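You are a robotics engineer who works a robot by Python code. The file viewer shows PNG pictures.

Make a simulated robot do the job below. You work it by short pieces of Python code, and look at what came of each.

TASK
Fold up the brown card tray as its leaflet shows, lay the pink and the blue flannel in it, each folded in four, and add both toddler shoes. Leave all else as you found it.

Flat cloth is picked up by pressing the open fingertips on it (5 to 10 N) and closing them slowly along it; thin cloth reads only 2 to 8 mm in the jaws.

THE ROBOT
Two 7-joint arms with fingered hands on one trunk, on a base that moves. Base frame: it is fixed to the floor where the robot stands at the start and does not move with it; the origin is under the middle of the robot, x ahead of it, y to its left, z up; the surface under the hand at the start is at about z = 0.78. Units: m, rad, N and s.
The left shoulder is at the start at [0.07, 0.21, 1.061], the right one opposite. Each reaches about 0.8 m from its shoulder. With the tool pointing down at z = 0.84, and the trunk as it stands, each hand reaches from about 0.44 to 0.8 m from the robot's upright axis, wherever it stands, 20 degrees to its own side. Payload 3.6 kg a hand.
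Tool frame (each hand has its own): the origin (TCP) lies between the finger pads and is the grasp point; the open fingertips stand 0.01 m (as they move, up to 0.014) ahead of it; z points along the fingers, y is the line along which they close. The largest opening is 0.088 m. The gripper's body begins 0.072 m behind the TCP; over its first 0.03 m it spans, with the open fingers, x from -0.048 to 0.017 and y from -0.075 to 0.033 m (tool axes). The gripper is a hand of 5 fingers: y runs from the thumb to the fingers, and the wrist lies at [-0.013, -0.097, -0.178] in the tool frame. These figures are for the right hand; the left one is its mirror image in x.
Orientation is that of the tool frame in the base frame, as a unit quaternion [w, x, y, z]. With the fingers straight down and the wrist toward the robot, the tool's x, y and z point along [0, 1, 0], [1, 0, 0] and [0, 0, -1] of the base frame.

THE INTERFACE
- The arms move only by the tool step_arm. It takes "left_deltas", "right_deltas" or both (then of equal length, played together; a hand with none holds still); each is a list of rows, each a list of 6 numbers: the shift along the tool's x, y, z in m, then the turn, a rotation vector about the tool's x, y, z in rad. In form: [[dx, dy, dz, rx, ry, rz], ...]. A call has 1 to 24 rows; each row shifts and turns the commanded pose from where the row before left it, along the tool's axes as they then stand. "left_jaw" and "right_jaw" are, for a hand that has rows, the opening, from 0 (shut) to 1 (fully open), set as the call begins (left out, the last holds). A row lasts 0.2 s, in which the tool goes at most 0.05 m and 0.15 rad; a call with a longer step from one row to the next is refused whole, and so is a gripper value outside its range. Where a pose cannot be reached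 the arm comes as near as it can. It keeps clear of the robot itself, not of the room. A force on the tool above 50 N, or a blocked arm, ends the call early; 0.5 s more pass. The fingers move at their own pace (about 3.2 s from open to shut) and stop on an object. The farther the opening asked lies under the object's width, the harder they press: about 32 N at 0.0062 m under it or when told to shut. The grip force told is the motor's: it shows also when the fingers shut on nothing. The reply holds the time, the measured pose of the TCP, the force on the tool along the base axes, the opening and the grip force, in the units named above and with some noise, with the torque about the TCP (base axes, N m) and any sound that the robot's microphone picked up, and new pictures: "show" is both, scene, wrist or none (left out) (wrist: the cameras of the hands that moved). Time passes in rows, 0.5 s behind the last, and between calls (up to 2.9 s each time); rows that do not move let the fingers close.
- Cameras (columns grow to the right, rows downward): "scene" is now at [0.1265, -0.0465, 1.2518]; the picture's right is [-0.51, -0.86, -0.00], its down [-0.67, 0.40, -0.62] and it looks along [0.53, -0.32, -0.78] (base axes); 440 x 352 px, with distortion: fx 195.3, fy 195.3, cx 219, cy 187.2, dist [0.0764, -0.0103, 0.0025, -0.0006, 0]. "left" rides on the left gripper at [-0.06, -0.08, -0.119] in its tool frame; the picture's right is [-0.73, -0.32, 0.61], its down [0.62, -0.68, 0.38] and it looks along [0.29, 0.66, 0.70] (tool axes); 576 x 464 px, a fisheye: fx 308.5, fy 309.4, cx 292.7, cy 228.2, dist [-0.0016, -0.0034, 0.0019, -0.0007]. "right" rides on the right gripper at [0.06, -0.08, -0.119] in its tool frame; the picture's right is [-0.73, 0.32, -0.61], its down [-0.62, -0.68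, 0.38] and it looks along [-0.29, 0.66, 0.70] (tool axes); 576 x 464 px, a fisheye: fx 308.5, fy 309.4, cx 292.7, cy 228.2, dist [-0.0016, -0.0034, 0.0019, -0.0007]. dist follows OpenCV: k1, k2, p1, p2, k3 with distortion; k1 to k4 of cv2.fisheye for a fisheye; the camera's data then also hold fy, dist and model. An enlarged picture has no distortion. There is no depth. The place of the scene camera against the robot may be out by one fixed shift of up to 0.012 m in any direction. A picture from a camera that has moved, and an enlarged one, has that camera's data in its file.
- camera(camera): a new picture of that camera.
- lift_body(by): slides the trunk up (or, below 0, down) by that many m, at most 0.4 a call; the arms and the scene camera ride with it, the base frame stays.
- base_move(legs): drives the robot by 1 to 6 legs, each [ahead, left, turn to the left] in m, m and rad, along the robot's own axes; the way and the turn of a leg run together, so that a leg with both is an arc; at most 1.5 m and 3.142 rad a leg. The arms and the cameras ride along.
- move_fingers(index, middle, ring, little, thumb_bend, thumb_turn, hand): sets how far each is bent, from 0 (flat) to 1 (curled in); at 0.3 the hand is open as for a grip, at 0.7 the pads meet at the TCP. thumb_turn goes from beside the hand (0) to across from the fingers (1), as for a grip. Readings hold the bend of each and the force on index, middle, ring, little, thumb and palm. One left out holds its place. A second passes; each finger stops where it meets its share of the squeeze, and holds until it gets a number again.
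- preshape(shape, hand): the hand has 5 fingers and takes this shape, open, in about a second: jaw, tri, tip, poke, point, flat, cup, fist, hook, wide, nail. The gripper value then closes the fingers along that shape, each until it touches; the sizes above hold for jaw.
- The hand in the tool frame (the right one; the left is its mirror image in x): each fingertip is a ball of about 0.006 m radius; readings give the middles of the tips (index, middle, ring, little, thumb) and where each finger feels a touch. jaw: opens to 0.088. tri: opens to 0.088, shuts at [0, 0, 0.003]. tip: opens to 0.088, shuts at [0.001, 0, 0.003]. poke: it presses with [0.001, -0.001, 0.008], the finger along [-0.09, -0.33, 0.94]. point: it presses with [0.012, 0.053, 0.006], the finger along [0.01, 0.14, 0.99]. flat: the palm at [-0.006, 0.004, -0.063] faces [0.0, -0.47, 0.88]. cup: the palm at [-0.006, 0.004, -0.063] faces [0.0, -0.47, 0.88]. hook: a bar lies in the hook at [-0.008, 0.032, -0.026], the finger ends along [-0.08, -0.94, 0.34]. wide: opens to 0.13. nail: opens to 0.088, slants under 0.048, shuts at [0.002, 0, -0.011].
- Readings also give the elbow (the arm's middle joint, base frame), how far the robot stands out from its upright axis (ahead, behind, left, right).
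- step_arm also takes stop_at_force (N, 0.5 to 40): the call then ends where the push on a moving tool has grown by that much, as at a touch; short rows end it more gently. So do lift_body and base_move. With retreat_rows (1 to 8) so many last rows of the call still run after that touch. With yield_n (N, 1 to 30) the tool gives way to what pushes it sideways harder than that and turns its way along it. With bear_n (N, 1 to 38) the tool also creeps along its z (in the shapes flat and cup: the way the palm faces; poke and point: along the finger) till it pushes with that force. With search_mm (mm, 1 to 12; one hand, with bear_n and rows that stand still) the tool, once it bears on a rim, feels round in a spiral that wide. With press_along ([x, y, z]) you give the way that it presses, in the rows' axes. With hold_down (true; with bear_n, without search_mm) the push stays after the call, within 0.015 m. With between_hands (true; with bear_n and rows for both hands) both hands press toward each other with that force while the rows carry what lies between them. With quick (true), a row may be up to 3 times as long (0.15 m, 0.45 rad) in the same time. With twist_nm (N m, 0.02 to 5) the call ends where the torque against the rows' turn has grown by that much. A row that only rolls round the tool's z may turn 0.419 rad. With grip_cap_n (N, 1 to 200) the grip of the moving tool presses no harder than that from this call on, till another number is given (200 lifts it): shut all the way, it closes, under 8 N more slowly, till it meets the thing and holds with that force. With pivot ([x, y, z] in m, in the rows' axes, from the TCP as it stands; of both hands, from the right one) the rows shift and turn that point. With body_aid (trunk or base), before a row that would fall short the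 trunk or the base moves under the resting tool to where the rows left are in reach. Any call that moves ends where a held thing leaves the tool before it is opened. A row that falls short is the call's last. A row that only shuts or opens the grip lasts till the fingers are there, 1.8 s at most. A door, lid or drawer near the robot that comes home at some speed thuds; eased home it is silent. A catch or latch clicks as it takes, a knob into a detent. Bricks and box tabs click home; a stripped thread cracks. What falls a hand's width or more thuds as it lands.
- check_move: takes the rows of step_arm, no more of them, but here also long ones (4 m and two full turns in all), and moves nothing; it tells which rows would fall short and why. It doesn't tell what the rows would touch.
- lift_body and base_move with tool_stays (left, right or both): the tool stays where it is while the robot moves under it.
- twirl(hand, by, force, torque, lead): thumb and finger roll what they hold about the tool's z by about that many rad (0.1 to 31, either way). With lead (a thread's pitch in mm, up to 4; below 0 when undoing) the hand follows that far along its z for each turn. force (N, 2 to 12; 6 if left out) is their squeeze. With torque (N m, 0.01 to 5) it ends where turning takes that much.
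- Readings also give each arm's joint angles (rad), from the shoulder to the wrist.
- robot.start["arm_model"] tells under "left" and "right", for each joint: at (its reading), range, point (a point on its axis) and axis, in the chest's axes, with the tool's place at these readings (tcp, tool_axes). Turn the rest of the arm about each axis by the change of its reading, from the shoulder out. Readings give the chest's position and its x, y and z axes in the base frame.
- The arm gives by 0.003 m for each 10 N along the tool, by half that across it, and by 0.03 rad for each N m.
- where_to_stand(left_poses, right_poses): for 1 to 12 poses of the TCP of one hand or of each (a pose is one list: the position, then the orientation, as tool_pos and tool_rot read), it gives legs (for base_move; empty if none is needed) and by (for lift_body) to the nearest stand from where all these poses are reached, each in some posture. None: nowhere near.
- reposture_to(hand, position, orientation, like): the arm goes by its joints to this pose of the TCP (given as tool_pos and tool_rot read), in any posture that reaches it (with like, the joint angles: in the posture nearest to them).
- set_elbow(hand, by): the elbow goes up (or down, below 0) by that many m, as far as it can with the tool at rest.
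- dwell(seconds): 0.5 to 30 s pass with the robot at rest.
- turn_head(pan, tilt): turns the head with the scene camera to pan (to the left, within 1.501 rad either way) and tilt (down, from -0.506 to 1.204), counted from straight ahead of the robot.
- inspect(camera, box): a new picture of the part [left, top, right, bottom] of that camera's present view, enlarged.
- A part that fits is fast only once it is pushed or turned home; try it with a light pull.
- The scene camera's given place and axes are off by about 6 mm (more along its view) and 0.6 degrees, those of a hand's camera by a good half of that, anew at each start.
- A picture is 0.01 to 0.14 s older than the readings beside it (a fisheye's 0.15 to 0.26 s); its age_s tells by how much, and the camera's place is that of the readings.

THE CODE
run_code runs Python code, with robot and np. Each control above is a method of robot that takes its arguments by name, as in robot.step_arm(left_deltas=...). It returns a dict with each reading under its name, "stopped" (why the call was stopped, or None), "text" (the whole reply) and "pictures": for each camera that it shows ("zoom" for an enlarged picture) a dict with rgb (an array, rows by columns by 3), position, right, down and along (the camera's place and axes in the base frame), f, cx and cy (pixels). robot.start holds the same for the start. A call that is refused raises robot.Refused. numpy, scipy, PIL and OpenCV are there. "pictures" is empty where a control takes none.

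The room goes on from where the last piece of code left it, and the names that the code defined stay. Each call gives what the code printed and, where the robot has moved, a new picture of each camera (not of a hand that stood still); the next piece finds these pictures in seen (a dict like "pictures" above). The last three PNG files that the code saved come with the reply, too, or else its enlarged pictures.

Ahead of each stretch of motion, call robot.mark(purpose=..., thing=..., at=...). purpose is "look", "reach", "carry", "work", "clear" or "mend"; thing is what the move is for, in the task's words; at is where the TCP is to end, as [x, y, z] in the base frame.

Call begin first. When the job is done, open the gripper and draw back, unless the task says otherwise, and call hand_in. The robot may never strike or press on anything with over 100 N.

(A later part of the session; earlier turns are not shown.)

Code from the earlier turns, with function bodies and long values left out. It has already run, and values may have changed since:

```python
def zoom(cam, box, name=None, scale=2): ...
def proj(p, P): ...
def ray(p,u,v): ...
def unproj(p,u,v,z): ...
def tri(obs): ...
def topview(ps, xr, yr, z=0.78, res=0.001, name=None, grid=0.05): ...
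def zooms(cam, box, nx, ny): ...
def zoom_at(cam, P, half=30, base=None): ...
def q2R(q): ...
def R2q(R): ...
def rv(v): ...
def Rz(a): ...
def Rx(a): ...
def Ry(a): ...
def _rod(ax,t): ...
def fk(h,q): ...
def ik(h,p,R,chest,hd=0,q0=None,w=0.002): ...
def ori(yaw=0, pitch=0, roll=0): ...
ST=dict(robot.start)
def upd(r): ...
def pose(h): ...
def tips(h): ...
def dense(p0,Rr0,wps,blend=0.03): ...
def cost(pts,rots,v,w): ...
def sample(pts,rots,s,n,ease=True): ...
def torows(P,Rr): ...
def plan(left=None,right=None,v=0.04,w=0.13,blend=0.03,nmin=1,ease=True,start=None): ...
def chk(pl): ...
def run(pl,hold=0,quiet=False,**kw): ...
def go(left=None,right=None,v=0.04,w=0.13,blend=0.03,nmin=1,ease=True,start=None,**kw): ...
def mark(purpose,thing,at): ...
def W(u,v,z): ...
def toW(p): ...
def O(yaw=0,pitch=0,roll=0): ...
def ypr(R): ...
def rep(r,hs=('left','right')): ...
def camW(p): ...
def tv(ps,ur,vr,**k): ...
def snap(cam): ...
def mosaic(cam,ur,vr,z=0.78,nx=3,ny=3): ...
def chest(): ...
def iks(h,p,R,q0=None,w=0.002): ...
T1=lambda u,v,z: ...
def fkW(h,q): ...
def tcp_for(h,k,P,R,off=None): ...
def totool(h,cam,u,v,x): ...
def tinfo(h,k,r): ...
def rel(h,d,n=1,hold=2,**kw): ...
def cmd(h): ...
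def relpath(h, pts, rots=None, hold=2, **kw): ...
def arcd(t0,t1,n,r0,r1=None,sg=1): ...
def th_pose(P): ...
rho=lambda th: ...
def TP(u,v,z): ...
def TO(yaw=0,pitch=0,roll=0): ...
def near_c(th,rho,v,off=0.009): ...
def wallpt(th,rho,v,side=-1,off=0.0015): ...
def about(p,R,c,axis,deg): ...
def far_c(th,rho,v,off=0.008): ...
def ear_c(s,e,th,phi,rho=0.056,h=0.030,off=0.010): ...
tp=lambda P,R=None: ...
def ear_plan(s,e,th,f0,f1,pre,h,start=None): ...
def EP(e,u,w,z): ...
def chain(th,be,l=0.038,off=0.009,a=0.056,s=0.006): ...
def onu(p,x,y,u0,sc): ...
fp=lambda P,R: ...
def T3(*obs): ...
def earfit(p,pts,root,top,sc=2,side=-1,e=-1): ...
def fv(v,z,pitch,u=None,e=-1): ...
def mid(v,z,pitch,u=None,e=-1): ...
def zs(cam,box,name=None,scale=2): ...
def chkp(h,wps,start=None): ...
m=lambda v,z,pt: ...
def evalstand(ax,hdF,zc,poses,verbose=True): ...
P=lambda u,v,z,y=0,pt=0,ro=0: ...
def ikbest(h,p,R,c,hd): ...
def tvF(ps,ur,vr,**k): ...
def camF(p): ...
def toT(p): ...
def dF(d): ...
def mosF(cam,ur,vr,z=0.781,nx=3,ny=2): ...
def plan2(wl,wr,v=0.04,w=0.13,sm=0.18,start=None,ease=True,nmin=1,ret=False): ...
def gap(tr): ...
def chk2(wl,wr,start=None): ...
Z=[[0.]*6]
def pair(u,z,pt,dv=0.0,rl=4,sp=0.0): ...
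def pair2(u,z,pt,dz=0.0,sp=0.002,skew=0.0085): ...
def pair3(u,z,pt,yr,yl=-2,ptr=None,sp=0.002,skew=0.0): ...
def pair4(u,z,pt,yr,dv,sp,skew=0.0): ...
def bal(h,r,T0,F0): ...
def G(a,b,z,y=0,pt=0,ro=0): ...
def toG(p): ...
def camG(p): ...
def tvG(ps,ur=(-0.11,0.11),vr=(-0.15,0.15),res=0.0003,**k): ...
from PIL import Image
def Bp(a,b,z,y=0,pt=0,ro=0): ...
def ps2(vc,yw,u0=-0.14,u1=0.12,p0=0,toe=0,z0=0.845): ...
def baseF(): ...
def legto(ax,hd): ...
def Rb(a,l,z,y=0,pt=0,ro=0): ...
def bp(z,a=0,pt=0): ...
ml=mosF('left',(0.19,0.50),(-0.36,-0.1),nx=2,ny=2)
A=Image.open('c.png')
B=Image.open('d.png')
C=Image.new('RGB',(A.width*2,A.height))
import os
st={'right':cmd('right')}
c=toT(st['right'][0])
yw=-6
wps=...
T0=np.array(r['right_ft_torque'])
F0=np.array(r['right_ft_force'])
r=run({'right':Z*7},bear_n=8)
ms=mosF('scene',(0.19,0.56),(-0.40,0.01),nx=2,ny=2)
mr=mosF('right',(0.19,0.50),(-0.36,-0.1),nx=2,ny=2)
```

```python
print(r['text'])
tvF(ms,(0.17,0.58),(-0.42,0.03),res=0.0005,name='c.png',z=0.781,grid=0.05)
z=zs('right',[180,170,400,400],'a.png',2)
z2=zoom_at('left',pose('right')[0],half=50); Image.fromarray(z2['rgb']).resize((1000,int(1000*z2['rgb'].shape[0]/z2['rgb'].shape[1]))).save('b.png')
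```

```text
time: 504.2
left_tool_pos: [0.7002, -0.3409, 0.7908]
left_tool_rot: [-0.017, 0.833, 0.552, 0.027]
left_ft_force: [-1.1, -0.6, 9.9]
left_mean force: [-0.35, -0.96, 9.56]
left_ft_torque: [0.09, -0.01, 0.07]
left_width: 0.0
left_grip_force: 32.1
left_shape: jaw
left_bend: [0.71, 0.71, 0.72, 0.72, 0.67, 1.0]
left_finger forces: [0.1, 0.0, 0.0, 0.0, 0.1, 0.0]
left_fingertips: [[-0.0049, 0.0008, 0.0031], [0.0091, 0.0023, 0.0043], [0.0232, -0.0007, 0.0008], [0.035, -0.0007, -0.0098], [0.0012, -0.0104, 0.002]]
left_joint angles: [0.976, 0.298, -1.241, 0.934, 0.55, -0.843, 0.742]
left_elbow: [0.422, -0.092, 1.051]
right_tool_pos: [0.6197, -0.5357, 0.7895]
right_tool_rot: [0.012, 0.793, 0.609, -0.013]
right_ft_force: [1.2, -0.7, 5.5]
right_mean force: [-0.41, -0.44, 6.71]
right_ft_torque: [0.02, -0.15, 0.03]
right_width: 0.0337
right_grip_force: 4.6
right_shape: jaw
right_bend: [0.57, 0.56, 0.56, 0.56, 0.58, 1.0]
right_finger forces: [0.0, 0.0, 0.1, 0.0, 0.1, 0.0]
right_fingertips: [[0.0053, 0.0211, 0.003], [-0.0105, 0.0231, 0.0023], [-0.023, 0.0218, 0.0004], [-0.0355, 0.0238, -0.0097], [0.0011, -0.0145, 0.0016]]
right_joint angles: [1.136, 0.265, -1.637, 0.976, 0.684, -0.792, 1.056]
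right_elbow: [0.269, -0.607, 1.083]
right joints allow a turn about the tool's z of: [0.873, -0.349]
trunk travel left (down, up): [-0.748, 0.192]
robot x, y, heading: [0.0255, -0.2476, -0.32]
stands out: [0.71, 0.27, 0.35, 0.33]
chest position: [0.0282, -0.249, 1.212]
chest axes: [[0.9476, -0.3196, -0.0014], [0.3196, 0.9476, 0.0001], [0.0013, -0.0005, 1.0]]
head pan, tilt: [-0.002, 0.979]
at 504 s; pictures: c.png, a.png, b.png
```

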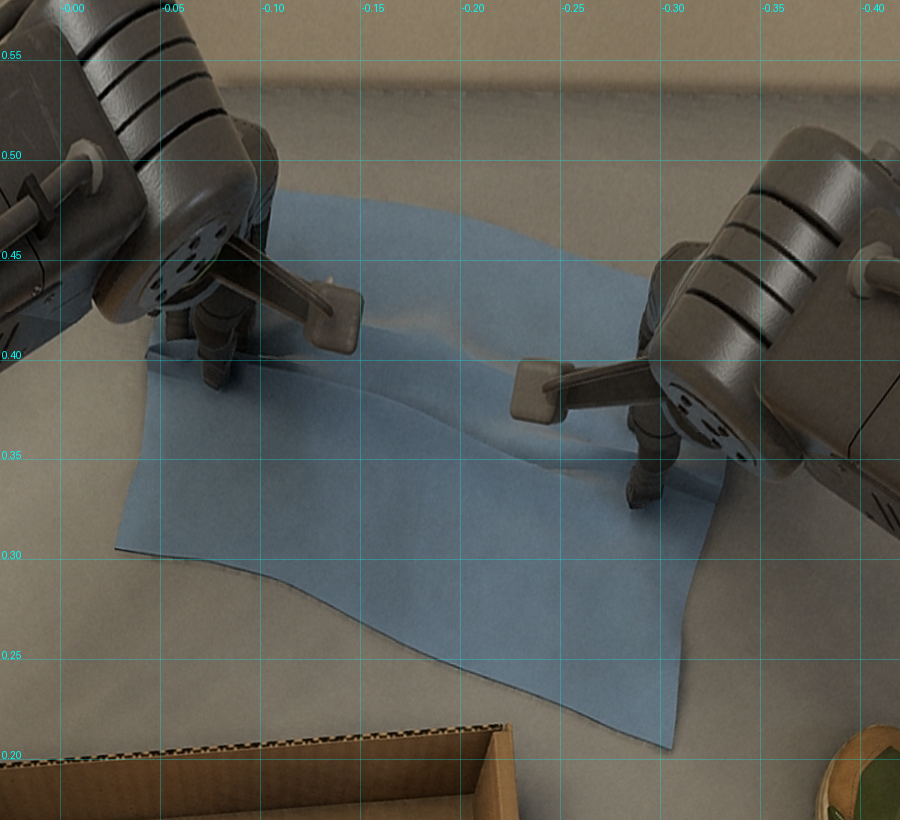

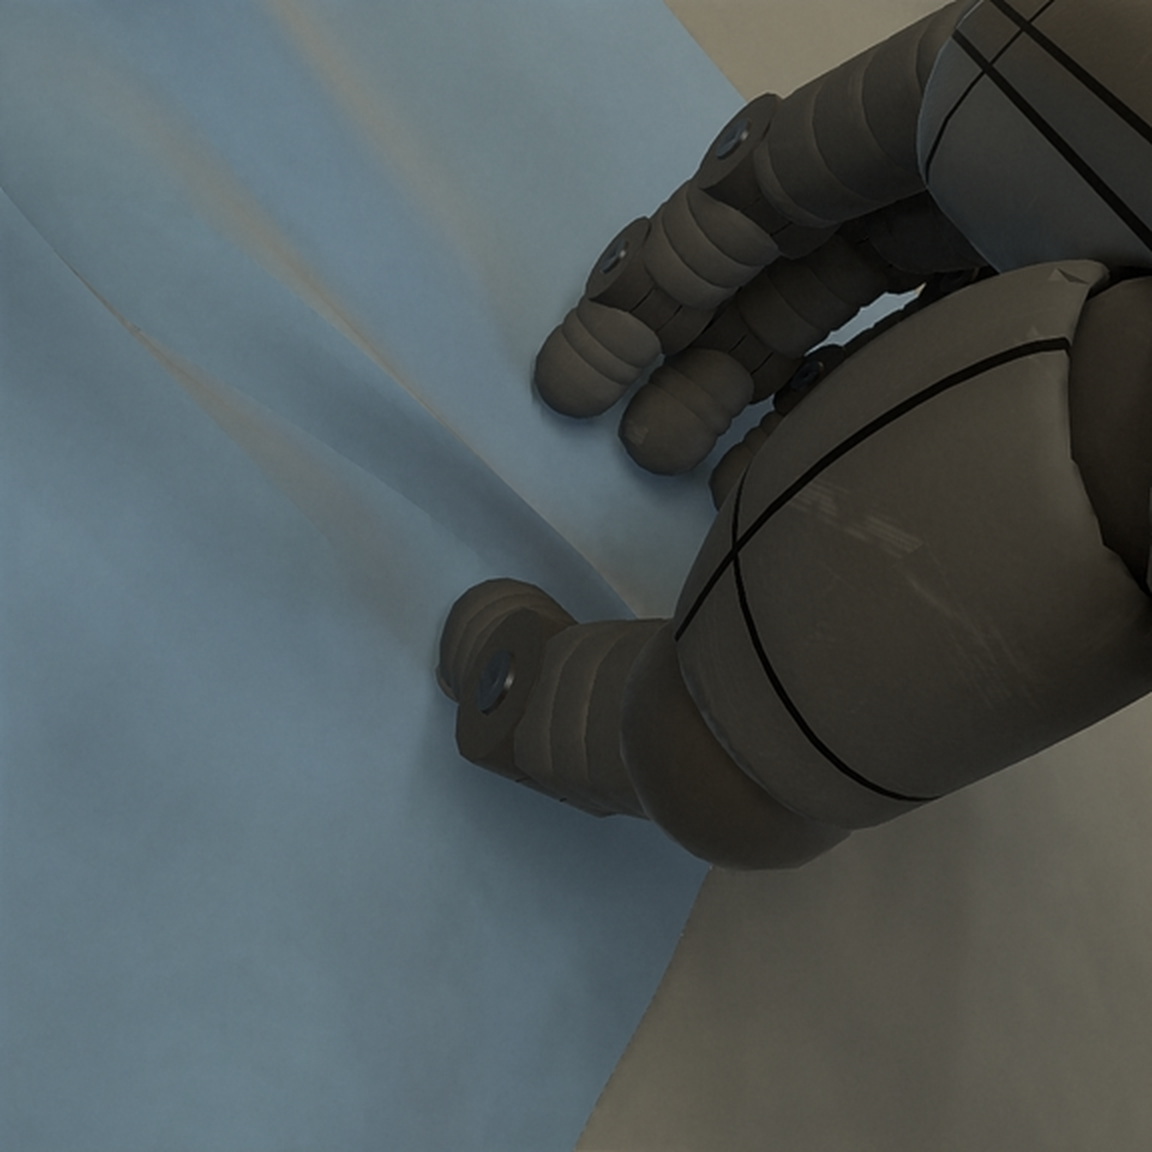

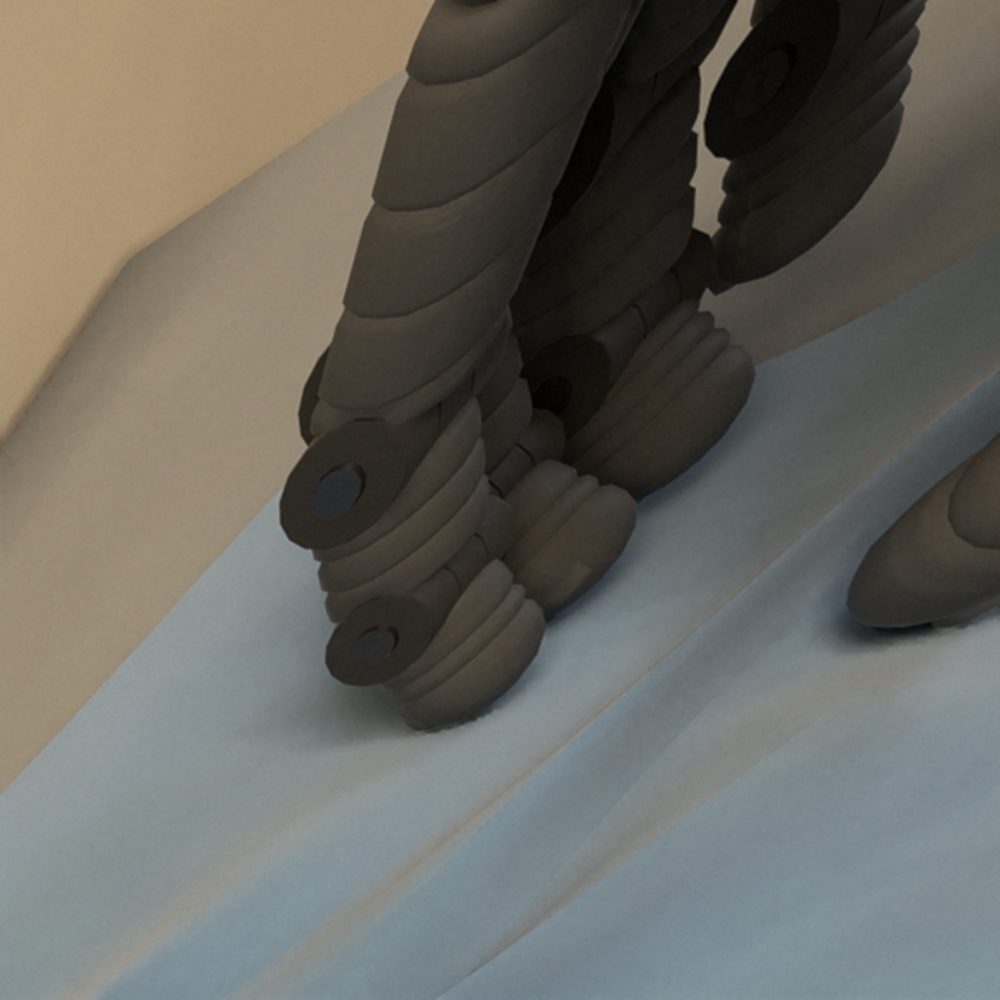

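```python
r=run({'right':Z*4},right_jaw=0.6); bal('right',r,T0,F0)
print(ST['right_fingertips'])
mr=mosF('right',(0.19,0.50),(-0.36,-0.1),nx=2,ny=2); ml=mosF('left',(0.19,0.50),(-0.36,-0.1),nx=2,ny=2)
def both(ml,mr,ur=(0.18,0.52),vr=(-0.40,0.0),z=0.781):
    tvF(mr,ur,vr,res=0.0005,name='c.png',z=z,grid=0.05); A=Image.open('c.png').copy()
    tvF(ml,ur,vr,res=0.0005,name='c.png',z=z,grid=0.05); B=Image.open('c.png').copy()
    C=Image.new('RGB',(A.width*2,A.height)); C.paste(B,(0,0)); C.paste(A,(A.width,0)); C.save('c.png')
both(ml,mr); print(toT(tips('right')))
```

```text
t 506.9 stopped: None
  right W [ 0.7324 -0.3675  0.7898] ypr [-0.7, -0.3, -2.0] F [ 0.2 -0.1  0.8] w 0.0275 g 2.4 ff [0.0, 0.0, 0.1, 0.0, 0.0, 0.1]
  >> right joints allow a turn about the tool's z of: [0.873, -0.349]
right F tool [-0.1 -0.1 -0.9] T tool [-0.068  0.018  0.002] centre of pressure y 0.0752 x 0.0201 [0.7865 0.7869 0.7902 0.8009 0.7873]
[[0.005, 0.0198, 0.0032], [-0.0081, 0.0187, 0.0033], [-0.0232, 0.0178, 0.0005], [-0.0356, 0.0182, -0.0098], [-0.0004, -0.0155, 0.0024]]
[[ 0.3666 -0.2823  0.7865]
 [ 0.3641 -0.2952  0.7869]
 [ 0.3615 -0.31    0.7902]
 [ 0.3604 -0.322   0.8009]
 [ 0.3309 -0.2837  0.7873]]
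at 507 s; pictures: scene, c.png
```

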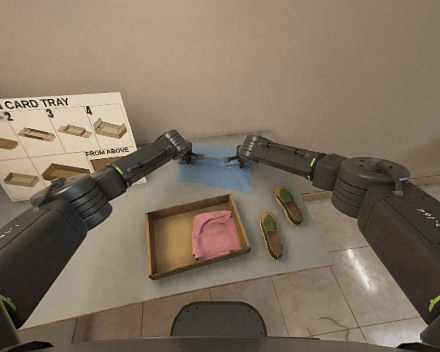

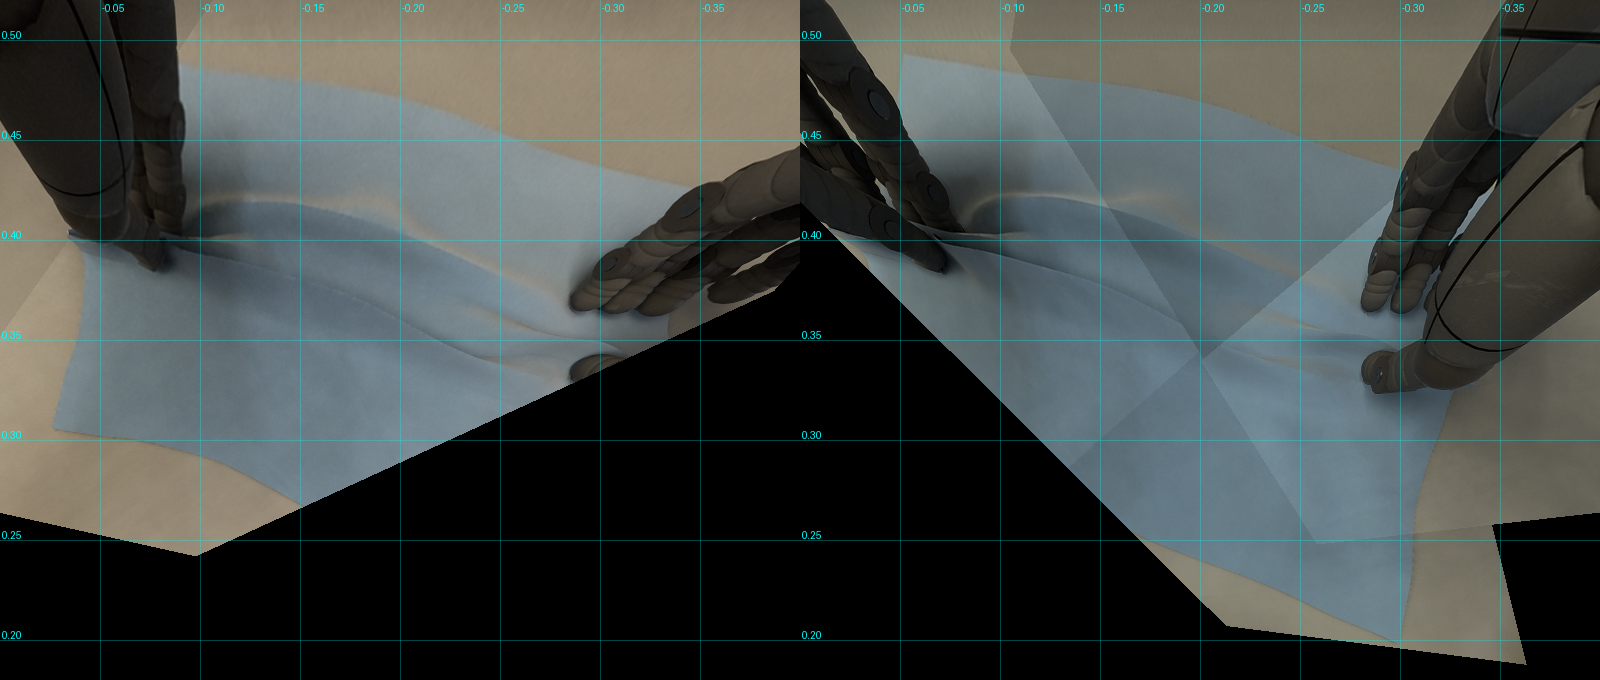

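```python
print(r['text'].split('right_tool_pos')[1][:700])
for i in range(3):
    q=upd(robot.dwell(seconds=0.5)); print(q['time'],q['right_width'],q['right_grip_force'],q['right_bend'],q['right_ft_force'],q['right_tool_pos'],q['right_fingertips'][0],q['right_fingertips'][4])
```

```text
: [0.6199, -0.5359, 0.7898]
right_tool_rot: [0.013, 0.793, 0.609, -0.012]
right_ft_force: [0.2, -0.2, 0.8]
right_mean force: [-0.07, -0.28, 1.24]
right_ft_torque: [0.01, -0.02, 0.02]
right_width: 0.0275
right_grip_force: 2.4
right_shape: jaw
right_bend: [0.58, 0.58, 0.61, 0.61, 0.6, 1.0]
right_finger forces: [0.0, 0.0, 0.1, 0.0, 0.0, 0.1]
right_fingertips: [[0.005, 0.0198, 0.0032], [-0.0081, 0.0187, 0.0033], [-0.0232, 0.0178, 0.0005], [-0.0356, 0.0182, -0.0098], [-0.0004, -0.0155, 0.0024]]
right_joint angles: [1.136, 0.267, -1.637, 0.981, 0.681, -0.792, 1.059]
right_elbow: [0.269, -0.608, 1.083]
right joints allow a turn about the tool's z of: [0.873, -0.349]
trunk travel left (down, up): [-
507.4 0.0238 0.9 [0.58, 0.59, 0.64, 0.63, 0.59, 1.0] [0.6, -0.3, 2.6] [0.6201, -0.5359, 0.7905] [0.0052, 0.0191, 0.0029] [0.0007, -0.017, 0.0013]
507.9 0.0224 1.3 [0.58, 0.61, 0.65, 0.65, 0.59, 1.0] [0.7, -0.4, 2.5] [0.6201, -0.5359, 0.7905] [0.0052, 0.0191, 0.0029] [0.0007, -0.017, 0.0013]
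508.4 0.022 0.9 [0.59, 0.61, 0.66, 0.65, 0.6, 1.0] [1.0, -0.3, 2.4] [0.6201, -0.5359, 0.7905] [0.0044, 0.0186, 0.0028] [0.0007, -0.017, 0.0013]
at 508 s; pictures: scene, right
```

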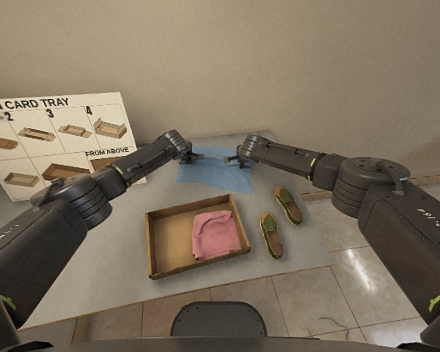

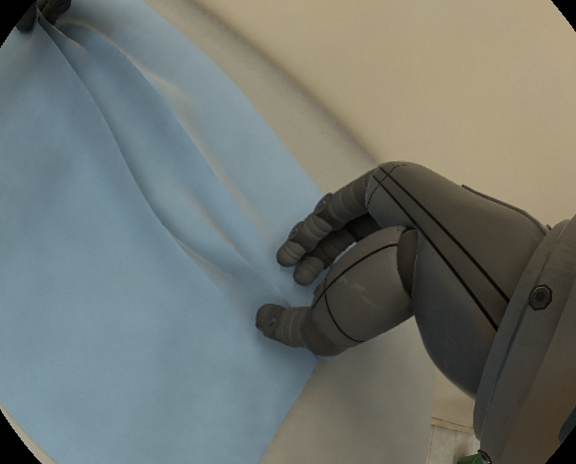

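```python
mark('mend','blue flannel',P(0.335,-0.283,0.812)[0])
r=run({'right':Z*4},right_jaw=0.8)
r=go(right=[P(0.343,-0.285,0.80,yw,0,-2),P(0.333,-0.282,0.815,yw,0,-2)],v=0.01,blend=0.005,hold=1)
print(ST['right_fingertips'])
mr=mosF('right',(0.17,0.50),(-0.36,-0.1),nx=2,ny=2); ml=mosF('left',(0.19,0.50),(-0.36,-0.1),nx=2,ny=2)
both(ml,mr,ur=(0.17,0.51)); print(toT(tips('right')))
ms=mosF('scene',(0.19,0.56),(-0.40,0.01),nx=2,ny=2)
tvF(ms,(0.17,0.58),(-0.42,0.03),res=0.0005,name='b.png',z=0.781,grid=0.05)
```

```text
t 510.0 stopped: None
  right W [ 0.7324 -0.3675  0.7898] ypr [-0.7, -0.3, -2.0] F [0.4 0.1 0.7] w 0.07 g 0.0 ff [0.0, 0.0, 0.0, 0.1, 0.0, 0.0]
  >> right joints allow a turn about the tool's z of: [0.873, -0.349]
t 511.1 stopped: None
  right W [ 0.7172 -0.3668  0.8119] ypr [-0.3, 0.2, -2.0] F [ 0.7 -0.3 -0.5] w 0.07 g 0.0 ff [0.0, 0.0, 0.0, 0.0, 0.0, 0.1]
  >> right joints allow a turn about the tool's z of: [1.047, -0.524]
[[0.0052, 0.0407, 0.0034], [-0.0085, 0.0411, 0.0027], [-0.0231, 0.0419, 0.0013], [-0.0363, 0.0421, -0.0123], [0.0005, -0.0432, 0.0023]]
[[ 0.3723 -0.282   0.8082]
 [ 0.3712 -0.2956  0.8093]
 [ 0.3705 -0.3102  0.8112]
 [ 0.3694 -0.3229  0.8253]
 [ 0.2884 -0.2778  0.8098]]
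at 511 s; pictures: scene, right, c.png, b.png
```

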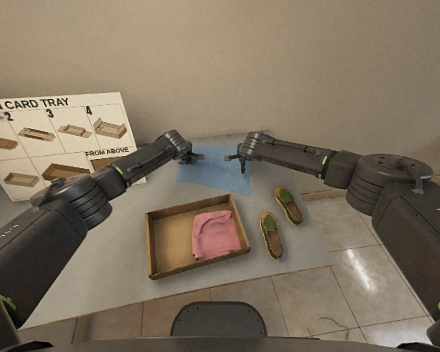

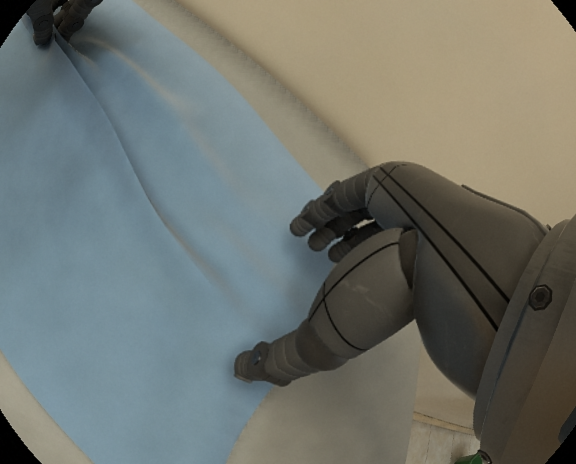

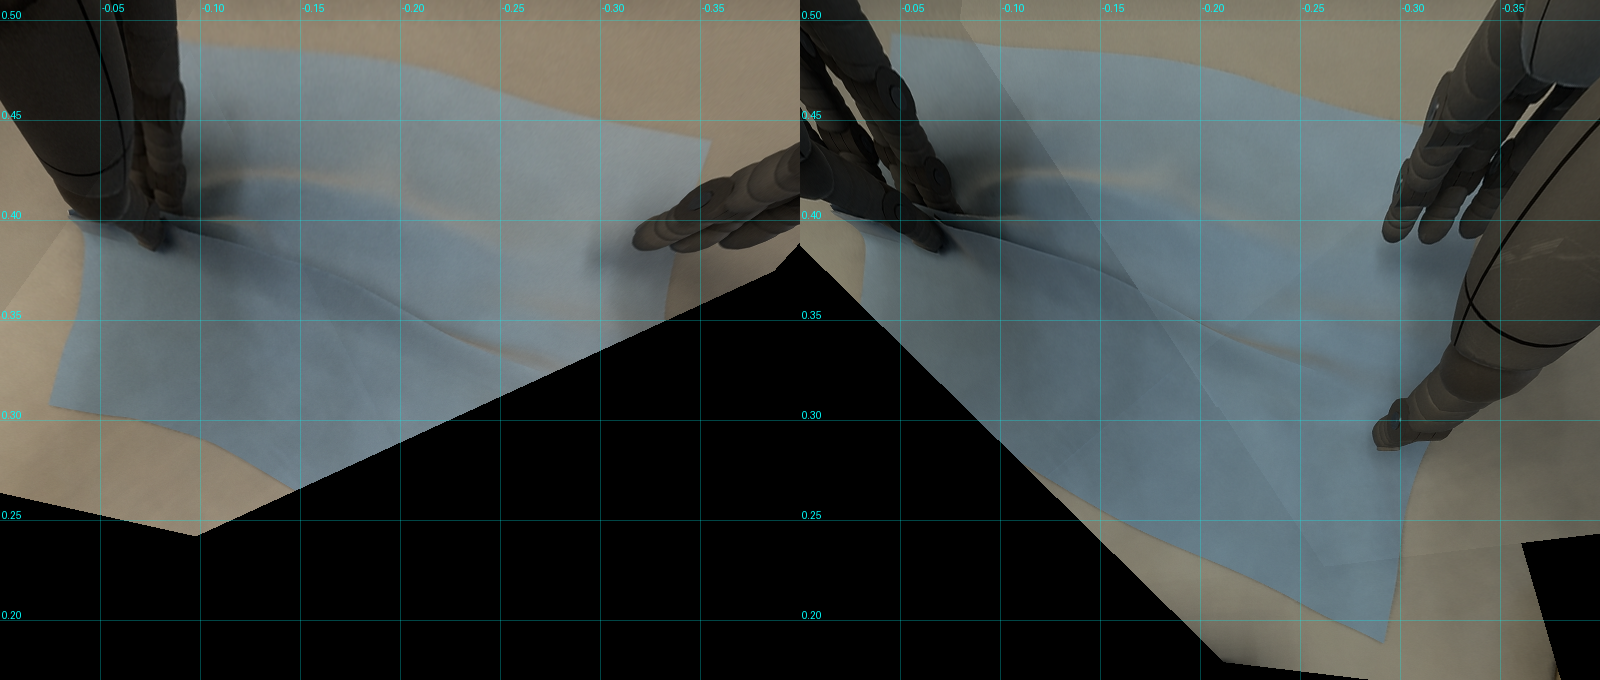

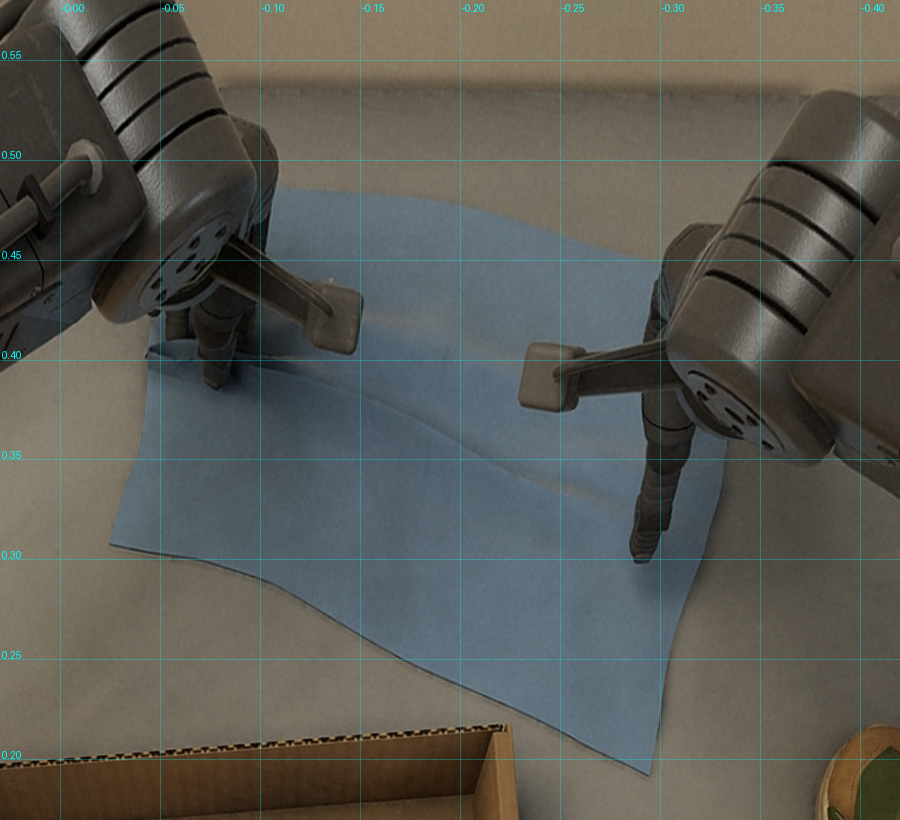

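```python
yw=-9.5
wps=[P(0.328,-0.280,0.802,yw,-0.2,-3)]
q=chkp('right',wps+[P(0.328,-0.280,0.79,yw,-0.2,-3)])
mark('mend','blue flannel',P(0.328,-0.28,0.79)[0])
r=go(right=wps,nmin=4,ease=False,right_jaw=0.53,hold=1)
T0=np.array(r['right_ft_torque']); F0=np.array(r['right_ft_force'])
r=go(right=[P(0.328,-0.280,0.7915,yw,-0.2,-3)],v=0.006,quiet=True)
r=run({'right':Z*5},bear_n=9); cy=bal('right',r,T0,F0); print(ST['right_fingertips'])
if abs(cy)<0.012:
    r=run({'right':Z*7},bear_n=9,right_jaw=0.17); bal('right',r,T0,F0); print(ST['right_fingertips'])
mr=mosF('right',(0.17,0.50),(-0.36,-0.1),nx=2,ny=2); ml=mosF('left',(0.19,0.50),(-0.36,-0.1),nx=2,ny=2)
both(ml,mr,ur=(0.17,0.51)); print(toT(tips('right')))
z=zs('right',[180,170,400,400],'a.png',2)
```

```text
every row is in reach
right 
t 512.5 stopped: None
  right W [ 0.7137 -0.3641  0.8015] ypr [-3.5, -0.1, -2.9] F [ 0.5 -0.5  0.2] w 0.0461 g 0.0 ff [0.0, 0.0, 0.0, 0.0, 0.1, 0.0]
  >> right joints allow a turn about the tool's z of: [1.047, -0.524]
t 514.7 stopped: None
  right W [ 0.7139 -0.364   0.7903] ypr [-4.0, -0.2, -2.8] F [ 0.9  0.1 10. ] w 0.0468 g 0.0 ff [0.1, 0.0, 0.0, 0.0, 0.1, 0.1]
  >> right joints allow a turn about the tool's z of: [0.873, -0.524]
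right F tool [ 0.1  0.4 -9.8] T tool [ 0.087 -0.038  0.086] centre of pressure y -0.0088 x -0.0039 [0.7874 0.7873 0.7907 0.8019 0.787 ]
[[0.0043, 0.0285, 0.0028], [-0.0091, 0.0302, 0.0036], [-0.0231, 0.0301, 0.0009], [-0.0365, 0.032, -0.0097], [-0.0003, -0.0295, 0.0032]]
t 517.4 stopped: None
  right W [ 0.7146 -0.3642  0.7895] ypr [-4.0, -0.4, -2.8] F [ 1.8 -1.  10.4] w 0.0082 g 1.0 ff [0.0, 0.0, 0.0, 0.0, 0.0, 0.0]
  >> right joints allow a turn about the tool's z of: [0.873, -0.524]
right F tool [ -0.9   1.4 -10.2] T tool [-0.051 -0.004  0.053] centre of pressure y 0.0050 x -0.0004 [0.7875 0.7869 0.7902 0.8009 0.788 ]
[[0.005, 0.007, 0.0018], [-0.0086, 0.007, 0.0031], [-0.0233, 0.0031, 0.0005], [-0.0361, 0.0049, -0.0096], [-0.0003, -0.0093, 0.0015]]
[[ 0.3367 -0.2763  0.7875]
 [ 0.3344 -0.2898  0.7869]
 [ 0.3281 -0.3035  0.7902]
 [ 0.3277 -0.3159  0.8009]
 [ 0.3197 -0.2788  0.788 ]]
at 518 s; pictures: scene, right, c.png, a.png
```

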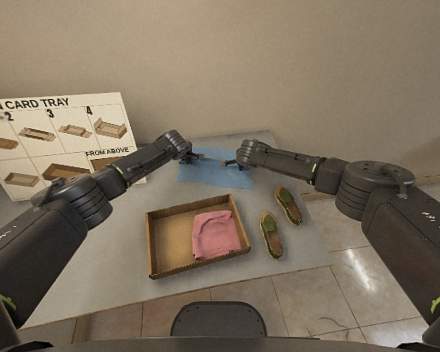

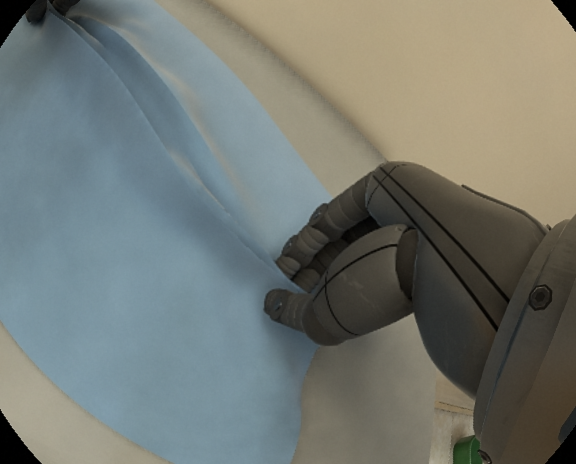

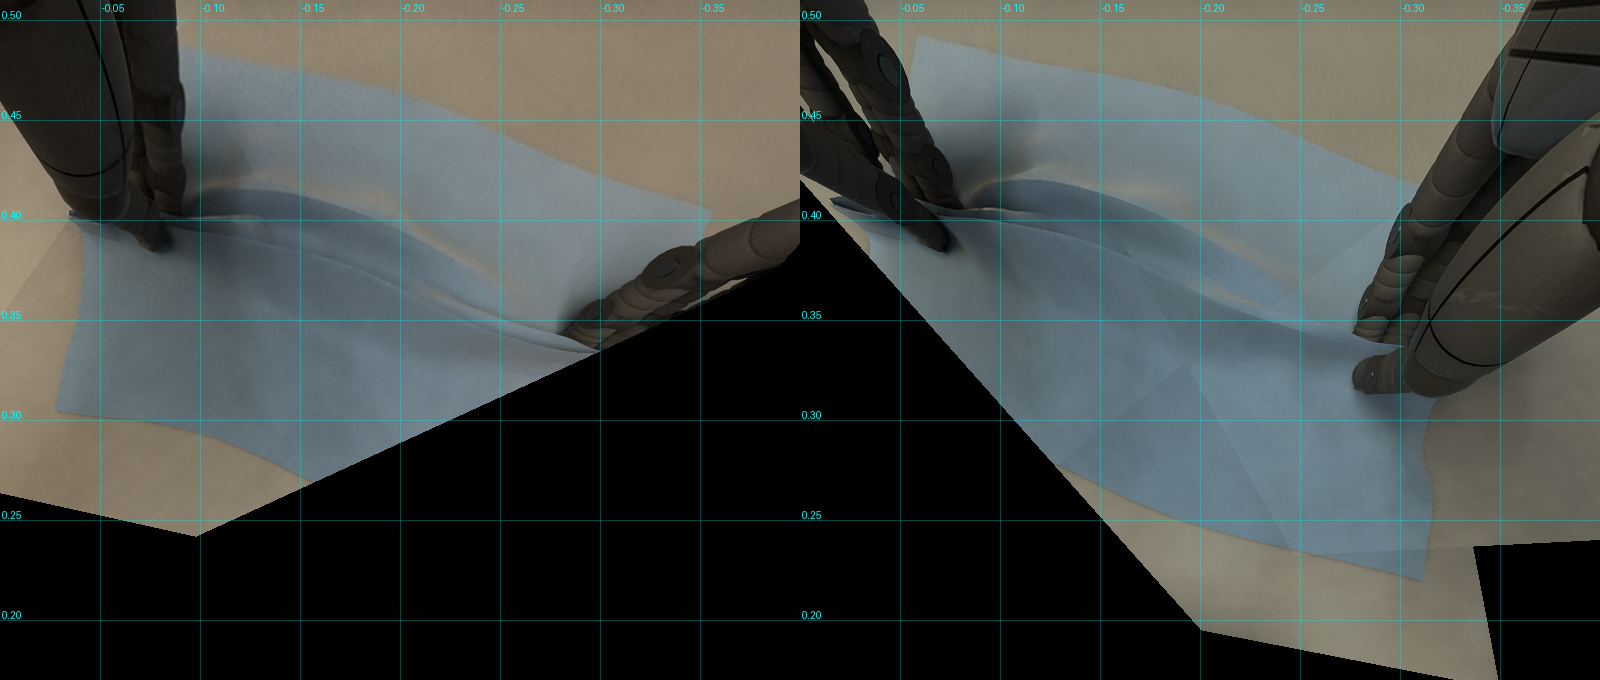

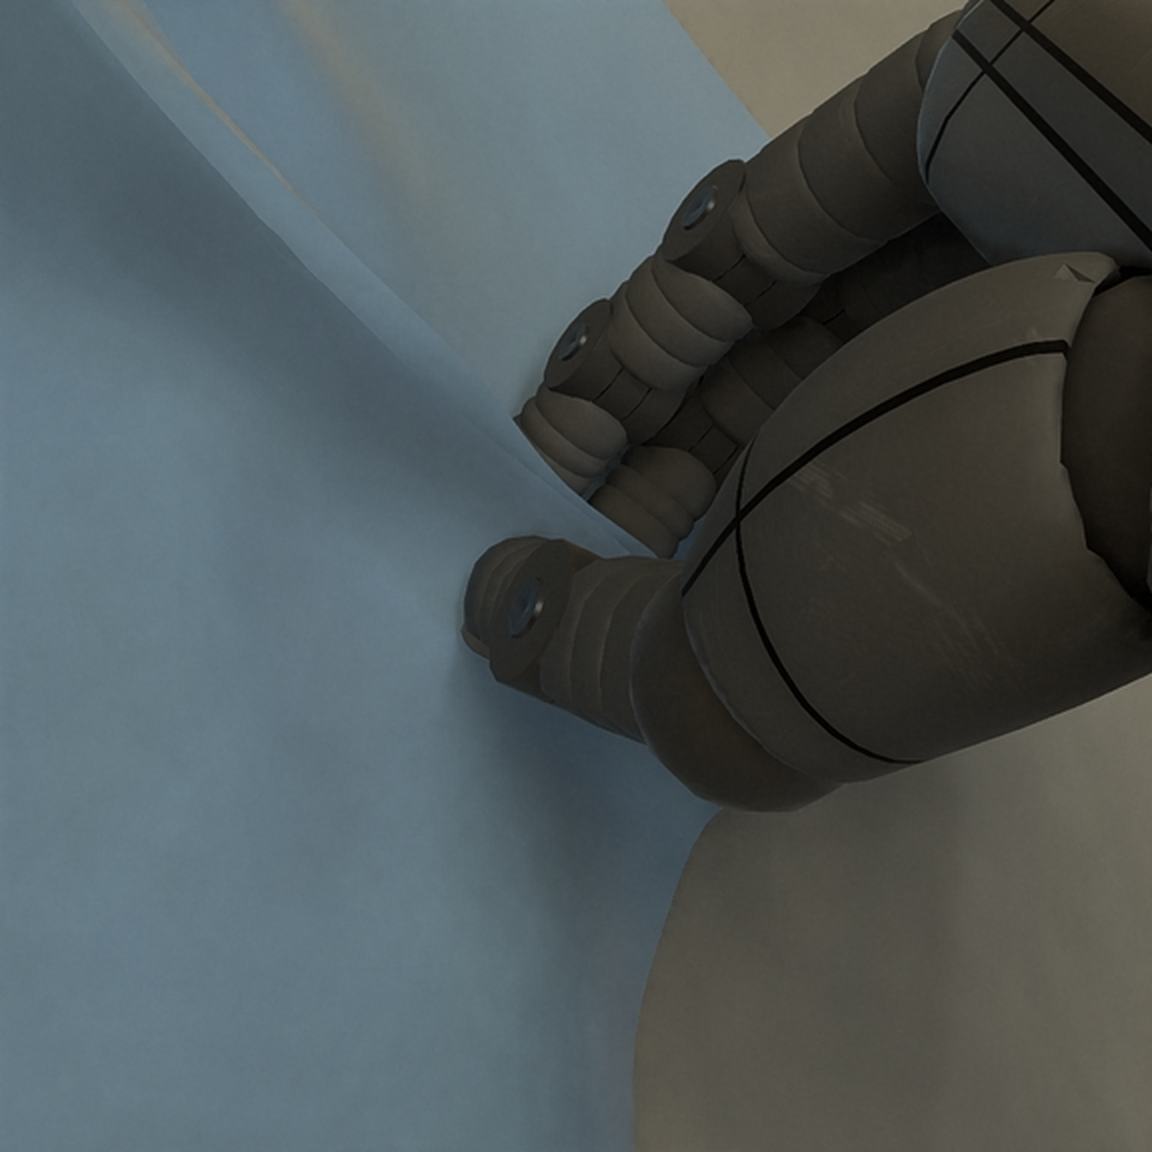

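```python
mark('work','blue flannel',pose('right')[0])
r=run({'right':Z*5},bear_n=5,right_jaw=0.0); bal('right',r,T0,F0); print(ST['right_fingertips'],ST['right_bend'])
z=zs('right',[180,170,400,400],'a.png',2)
```

```text
t 519.3 stopped: None
  right W [ 0.714  -0.3639  0.7908] ypr [-4.0, -0.3, -2.7] F [1.5 0.4 5.5] w 0.0 g 31.5 ff [0.1, 0.0, 0.0, 0.0, 0.0, 0.0]
  >> right joints allow a turn about the tool's z of: [0.873, -0.524]
right F tool [ 0.7  0.9 -5.3] T tool [-0.093 -0.001  0.044] centre of pressure y 0.0174 x -0.0001 [0.7866 0.7888 0.792  0.8027 0.7898]
[[0.0055, 0.005, 0.004], [-0.0125, 0.0039, 0.0026], [-0.0248, -0.0004, 0.0], [-0.0356, 0.0013, -0.0102], [-0.0003, -0.0063, 0.001]] [0.69, 0.7, 0.72, 0.72, 0.68, 1.0]
at 519 s; pictures: scene, right, a.png
```

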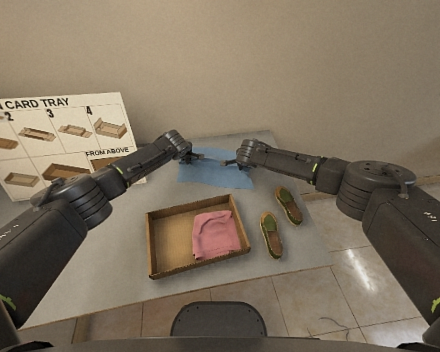

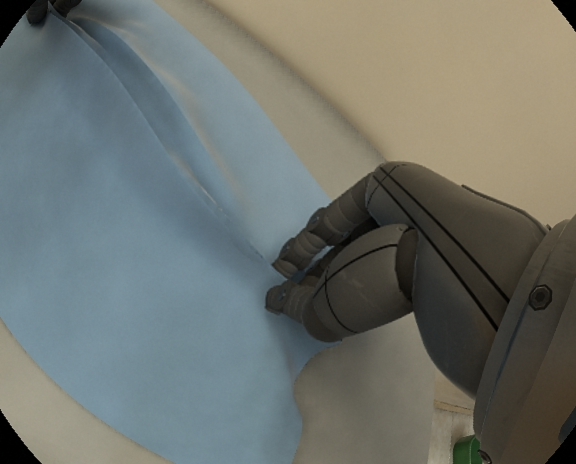

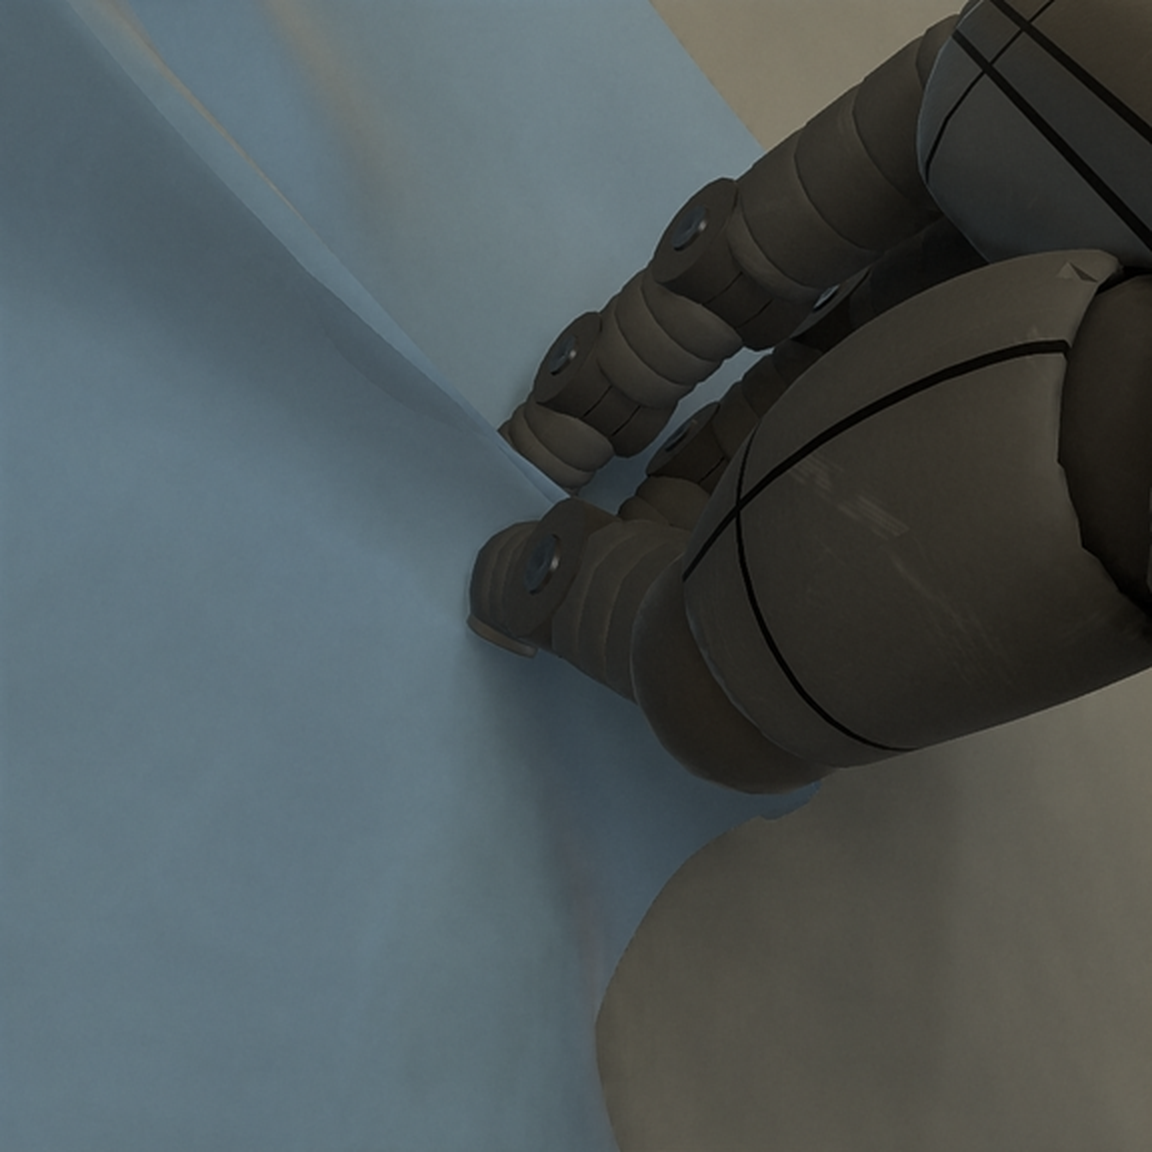

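```python
HS=0.1062
def pr(u,v,z,yw,pt=0,toe=4,hs=None):
    hs=hs or HS; d=Rz(yw)@np.array([0,hs,0])
    return P(u+d[0],v+d[1],z,yw-toe,pt,3),P(u-d[0],v-d[1],z,yw+toe,pt,-3)
def ev(ax,hd,zc,prs,verbose=True):
    return evalstand(ax,hd,zc,[(h,x[i]) for x in prs for i,h in enumerate(('left','right'))],verbose)
print('start axis',toT([0,0,0]))
sw=[pr(-0.125,0.225,0.86,8,-12),pr(0.0,0.243,0.825,8,0),pr(0.10,0.257,0.798,8,12)]
for ax,hd,zc in [((-0.48,0.02),20,1.21),((-0.47,0.03),22,1.21),((-0.50,0.03),22,1.19)]:
    print(ax,hd,zc); ev(ax,hd,zc,sw)
```

```text
start axis [-0.3459  0.1534  0.    ]
(-0.48, 0.02) 20 1.21
l [-0.14  0.33  0.86] [9.1, -12.0, 3.0] e 0.0000 mg 0.24 L 0.304 elbow [-0.51  0.49  1.03] maxv 0.54 [ 0.2  1.  -0.8  2.3  0.1 -1.   0.9]
r [-0.11  0.12  0.86] [18.3, -12.0, -3.0] e 0.0000 mg 0.16 L 0.328 elbow [-0.44 -0.11  0.92] maxv 0.15 [-0.3 -0.2 -0.6  2.2 -0.8 -1.2  0.5]
l [-0.015  0.348  0.825] [9.7, -0.0, 3.0] e 0.0000 mg 0.46 L 0.442 elbow [-0.36  0.48  1.07] maxv 0.49 [ 0.9  0.7 -1.4  1.7  0.6 -1.   0.9]
r [0.015 0.138 0.825] [17.7, -0.0, -3.0] e 0.0001 mg 0.02 L 0.430 elbow [-0.3  -0.06  0.92] maxv 0.15 [ 0.2 -0.2 -0.3  1.7 -0.4 -1.4  0.4]
l [0.085 0.362 0.798] [10.3, 12.0, 3.0] e 0.0000 mg 0.53 L 0.572 elbow [-0.25  0.39  1.08] maxv 0.39 [ 1.1  0.3 -1.5  0.8  1.  -0.9  0.4]
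r [0.115 0.152 0.798] [17.1, 12.0, -3.0] e 0.0000 mg 0.07 L 0.543 elbow [-0.13 -0.08  1.  ] maxv 0.11 [ 0.7  0.1 -0.7  1.1  0.2 -1.3  0.7]
(-0.47, 0.03) 22 1.21
l [-0.14  0.33  0.86] [9.1, -12.0, 3.0] e 0.0000 mg 0.22 L 0.300 elbow [-0.52  0.49  1.01] maxv 0.54 [ 0.2  0.9 -0.8  2.3  0.1 -1.1  0.8]
r [-0.11  0.12  0.86] [18.3, -12.0, -3.0] e 0.0000 mg 0.18 L 0.313 elbow [-0.44 -0.11  0.92] maxv 0.16 [-0.4 -0.2 -0.6  2.2 -0.8 -1.2  0.5]
l [-0.015  0.348  0.825] [9.7, -0.0, 3.0] e 0.0000 mg 0.46 L 0.438 elbow [-0.35  0.5   1.08] maxv 0.50 [ 1.   0.7 -1.5  1.7  0.5 -1.   0.9]
r [0.015 0.138 0.825] [17.7, -0.0, -3.0] e 0.0001 mg 0.02 L 0.411 elbow [-0.3  -0.05  0.92] maxv 0.17 [ 0.1 -0.2 -0.3  1.8 -0.5 -1.4  0.4]
l [0.085 0.362 0.798] [10.3, 12.0, 3.0] e 0.0000 mg 0.52 L 0.568 elbow [-0.25  0.4   1.08] maxv 0.40 [ 1.1  0.3 -1.5  0.9  1.  -0.9  0.4]
r [0.115 0.152 0.798] [17.1, 12.0, -3.0] e 0.0000 mg 0.11 L 0.523 elbow [-0.08 -0.12  1.03] maxv 0.13 [ 0.9  0.3 -1.1  1.2  0.5 -1.3  1. ]
(-0.5, 0.03) 22 1.19
l [-0.14  0.33  0.86] [9.1, -12.0, 3.0] e 0.0000 mg 0.26 L 0.310 elbow [-0.5   0.51  1.02] maxv 0.54 [ 0.5  0.9 -1.   2.3  0.2 -1.1  1. ]
r [-0.11  0.12  0.86] [18.3, -12.0, -3.0] e 0.0000 mg 0.12 L 0.311 elbow [-0.44 -0.08  0.9 ] maxv 0.16 [-0.3 -0.2 -0.5  2.2 -0.8 -1.3  0.4]
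l [-0.015  0.348  0.825] [9.7, -0.0, 3.0] e 0.0000 mg 0.48 L 0.455 elbow [-0.35  0.49  1.08] maxv 0.49 [ 1.1  0.6 -1.5  1.6  0.6 -0.9  0.9]
r [0.015 0.138 0.825] [17.7, -0.0, -3.0] e 0.0001 mg 0.00 L 0.420 elbow [-0.31 -0.04  0.9 ] maxv 0.17 [ 0.2 -0.2 -0.2  1.8 -0.4 -1.4  0.3]
l [0.085 0.362 0.798] [10.3, 12.0, 3.0] e 0.0000 mg 0.52 L 0.588 elbow [-0.25  0.37  1.08] maxv 0.37 [ 1.2  0.1 -1.4  0.6  1.1 -0.9  0.2]
r [0.115 0.152 0.798] [17.1, 12.0, -3.0] e 0.0000 mg 0.03 L 0.538 elbow [-0.15 -0.07  0.98] maxv 0.12 [ 0.7  0.1 -0.6  1.1  0.1 -1.4  0.6]
at 519 s; pictures: none, as the robot has not moved
```

```python
def pr(u,v,z,yw,pt=0,tl=-1,tr_=9,hs=None):
    hs=hs or HS; d=Rz(yw)@np.array([0,hs,0])
    return P(u+d[0],v+d[1],z,yw+tl,pt,3),P(u-d[0],v-d[1],z,yw+tr_,pt,-3)
st={'left':cmd('left'),'right':cmd('right')}
cl,cr=toT(st['left'][0]),toT(st['right'][0]); m=(cl+cr)/2; y0=-np.degrees(np.arctan2(cl[0]-cr[0],cl[1]-cr[1])); print(cl,cr,m,y0,np.linalg.norm((cl-cr)[:2])/2)
seq=[pr(m[0],m[1],0.83,y0,0,3,8),pr(m[0]-0.005,m[1],0.91,y0+2,-3,1,8),pr(0.32,-0.176,0.965,-13,-8),pr(0.225,-0.165,0.975,-11,-12)]
wl=[s[0] for s in seq]; wr=[s[1] for s in seq]
q=chk2(wl,wr,st)
pl,tr=plan2(wl,wr,v=0.025,start=st,ret=True); print(len(pl['left']),np.round(gap(tr),3))
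if 'every row' in q['text']:
    mark('carry','blue flannel',wr[-1][0])
    r=run(pl,hold=1)
    zs('scene',[160,120,290,224],'a.png',2)
```

```text
[ 0.3963 -0.0784  0.7859] [ 0.3275 -0.2801  0.7882] [ 0.3619 -0.1793  0.787 ] -18.833695968560612 0.10659515844416419
every row is in reach
13 [0.033 0.033 0.033 0.033 0.034 0.035 0.037 0.039 0.042 0.043 0.044 0.044 0.045 0.045]
t 522.8 stopped: None
  left W [ 0.6102 -0.1542  0.9761] ypr [-7.1, -11.7, 3.1] F [ 0.9 -0.9  0. ] w 0.0 g 31.7 ff [0.1, 0.0, 0.0, 0.0, 0.0, 0.0]
  right W [ 0.5915 -0.365   0.9757] ypr [4.5, -11.5, -3.5] F [ 0.7 -0.1 -0.3] w 0.0 g 32.0 ff [0.0, 0.0, 0.1, 0.0, 0.0, 0.1]
  >> left joints allow a turn about the tool's z of: [3.316, 0.0] | right joints allow a turn about the tool's z of: [1.92, -3.665]
at 523 s; pictures: scene, right, left, a.png
```

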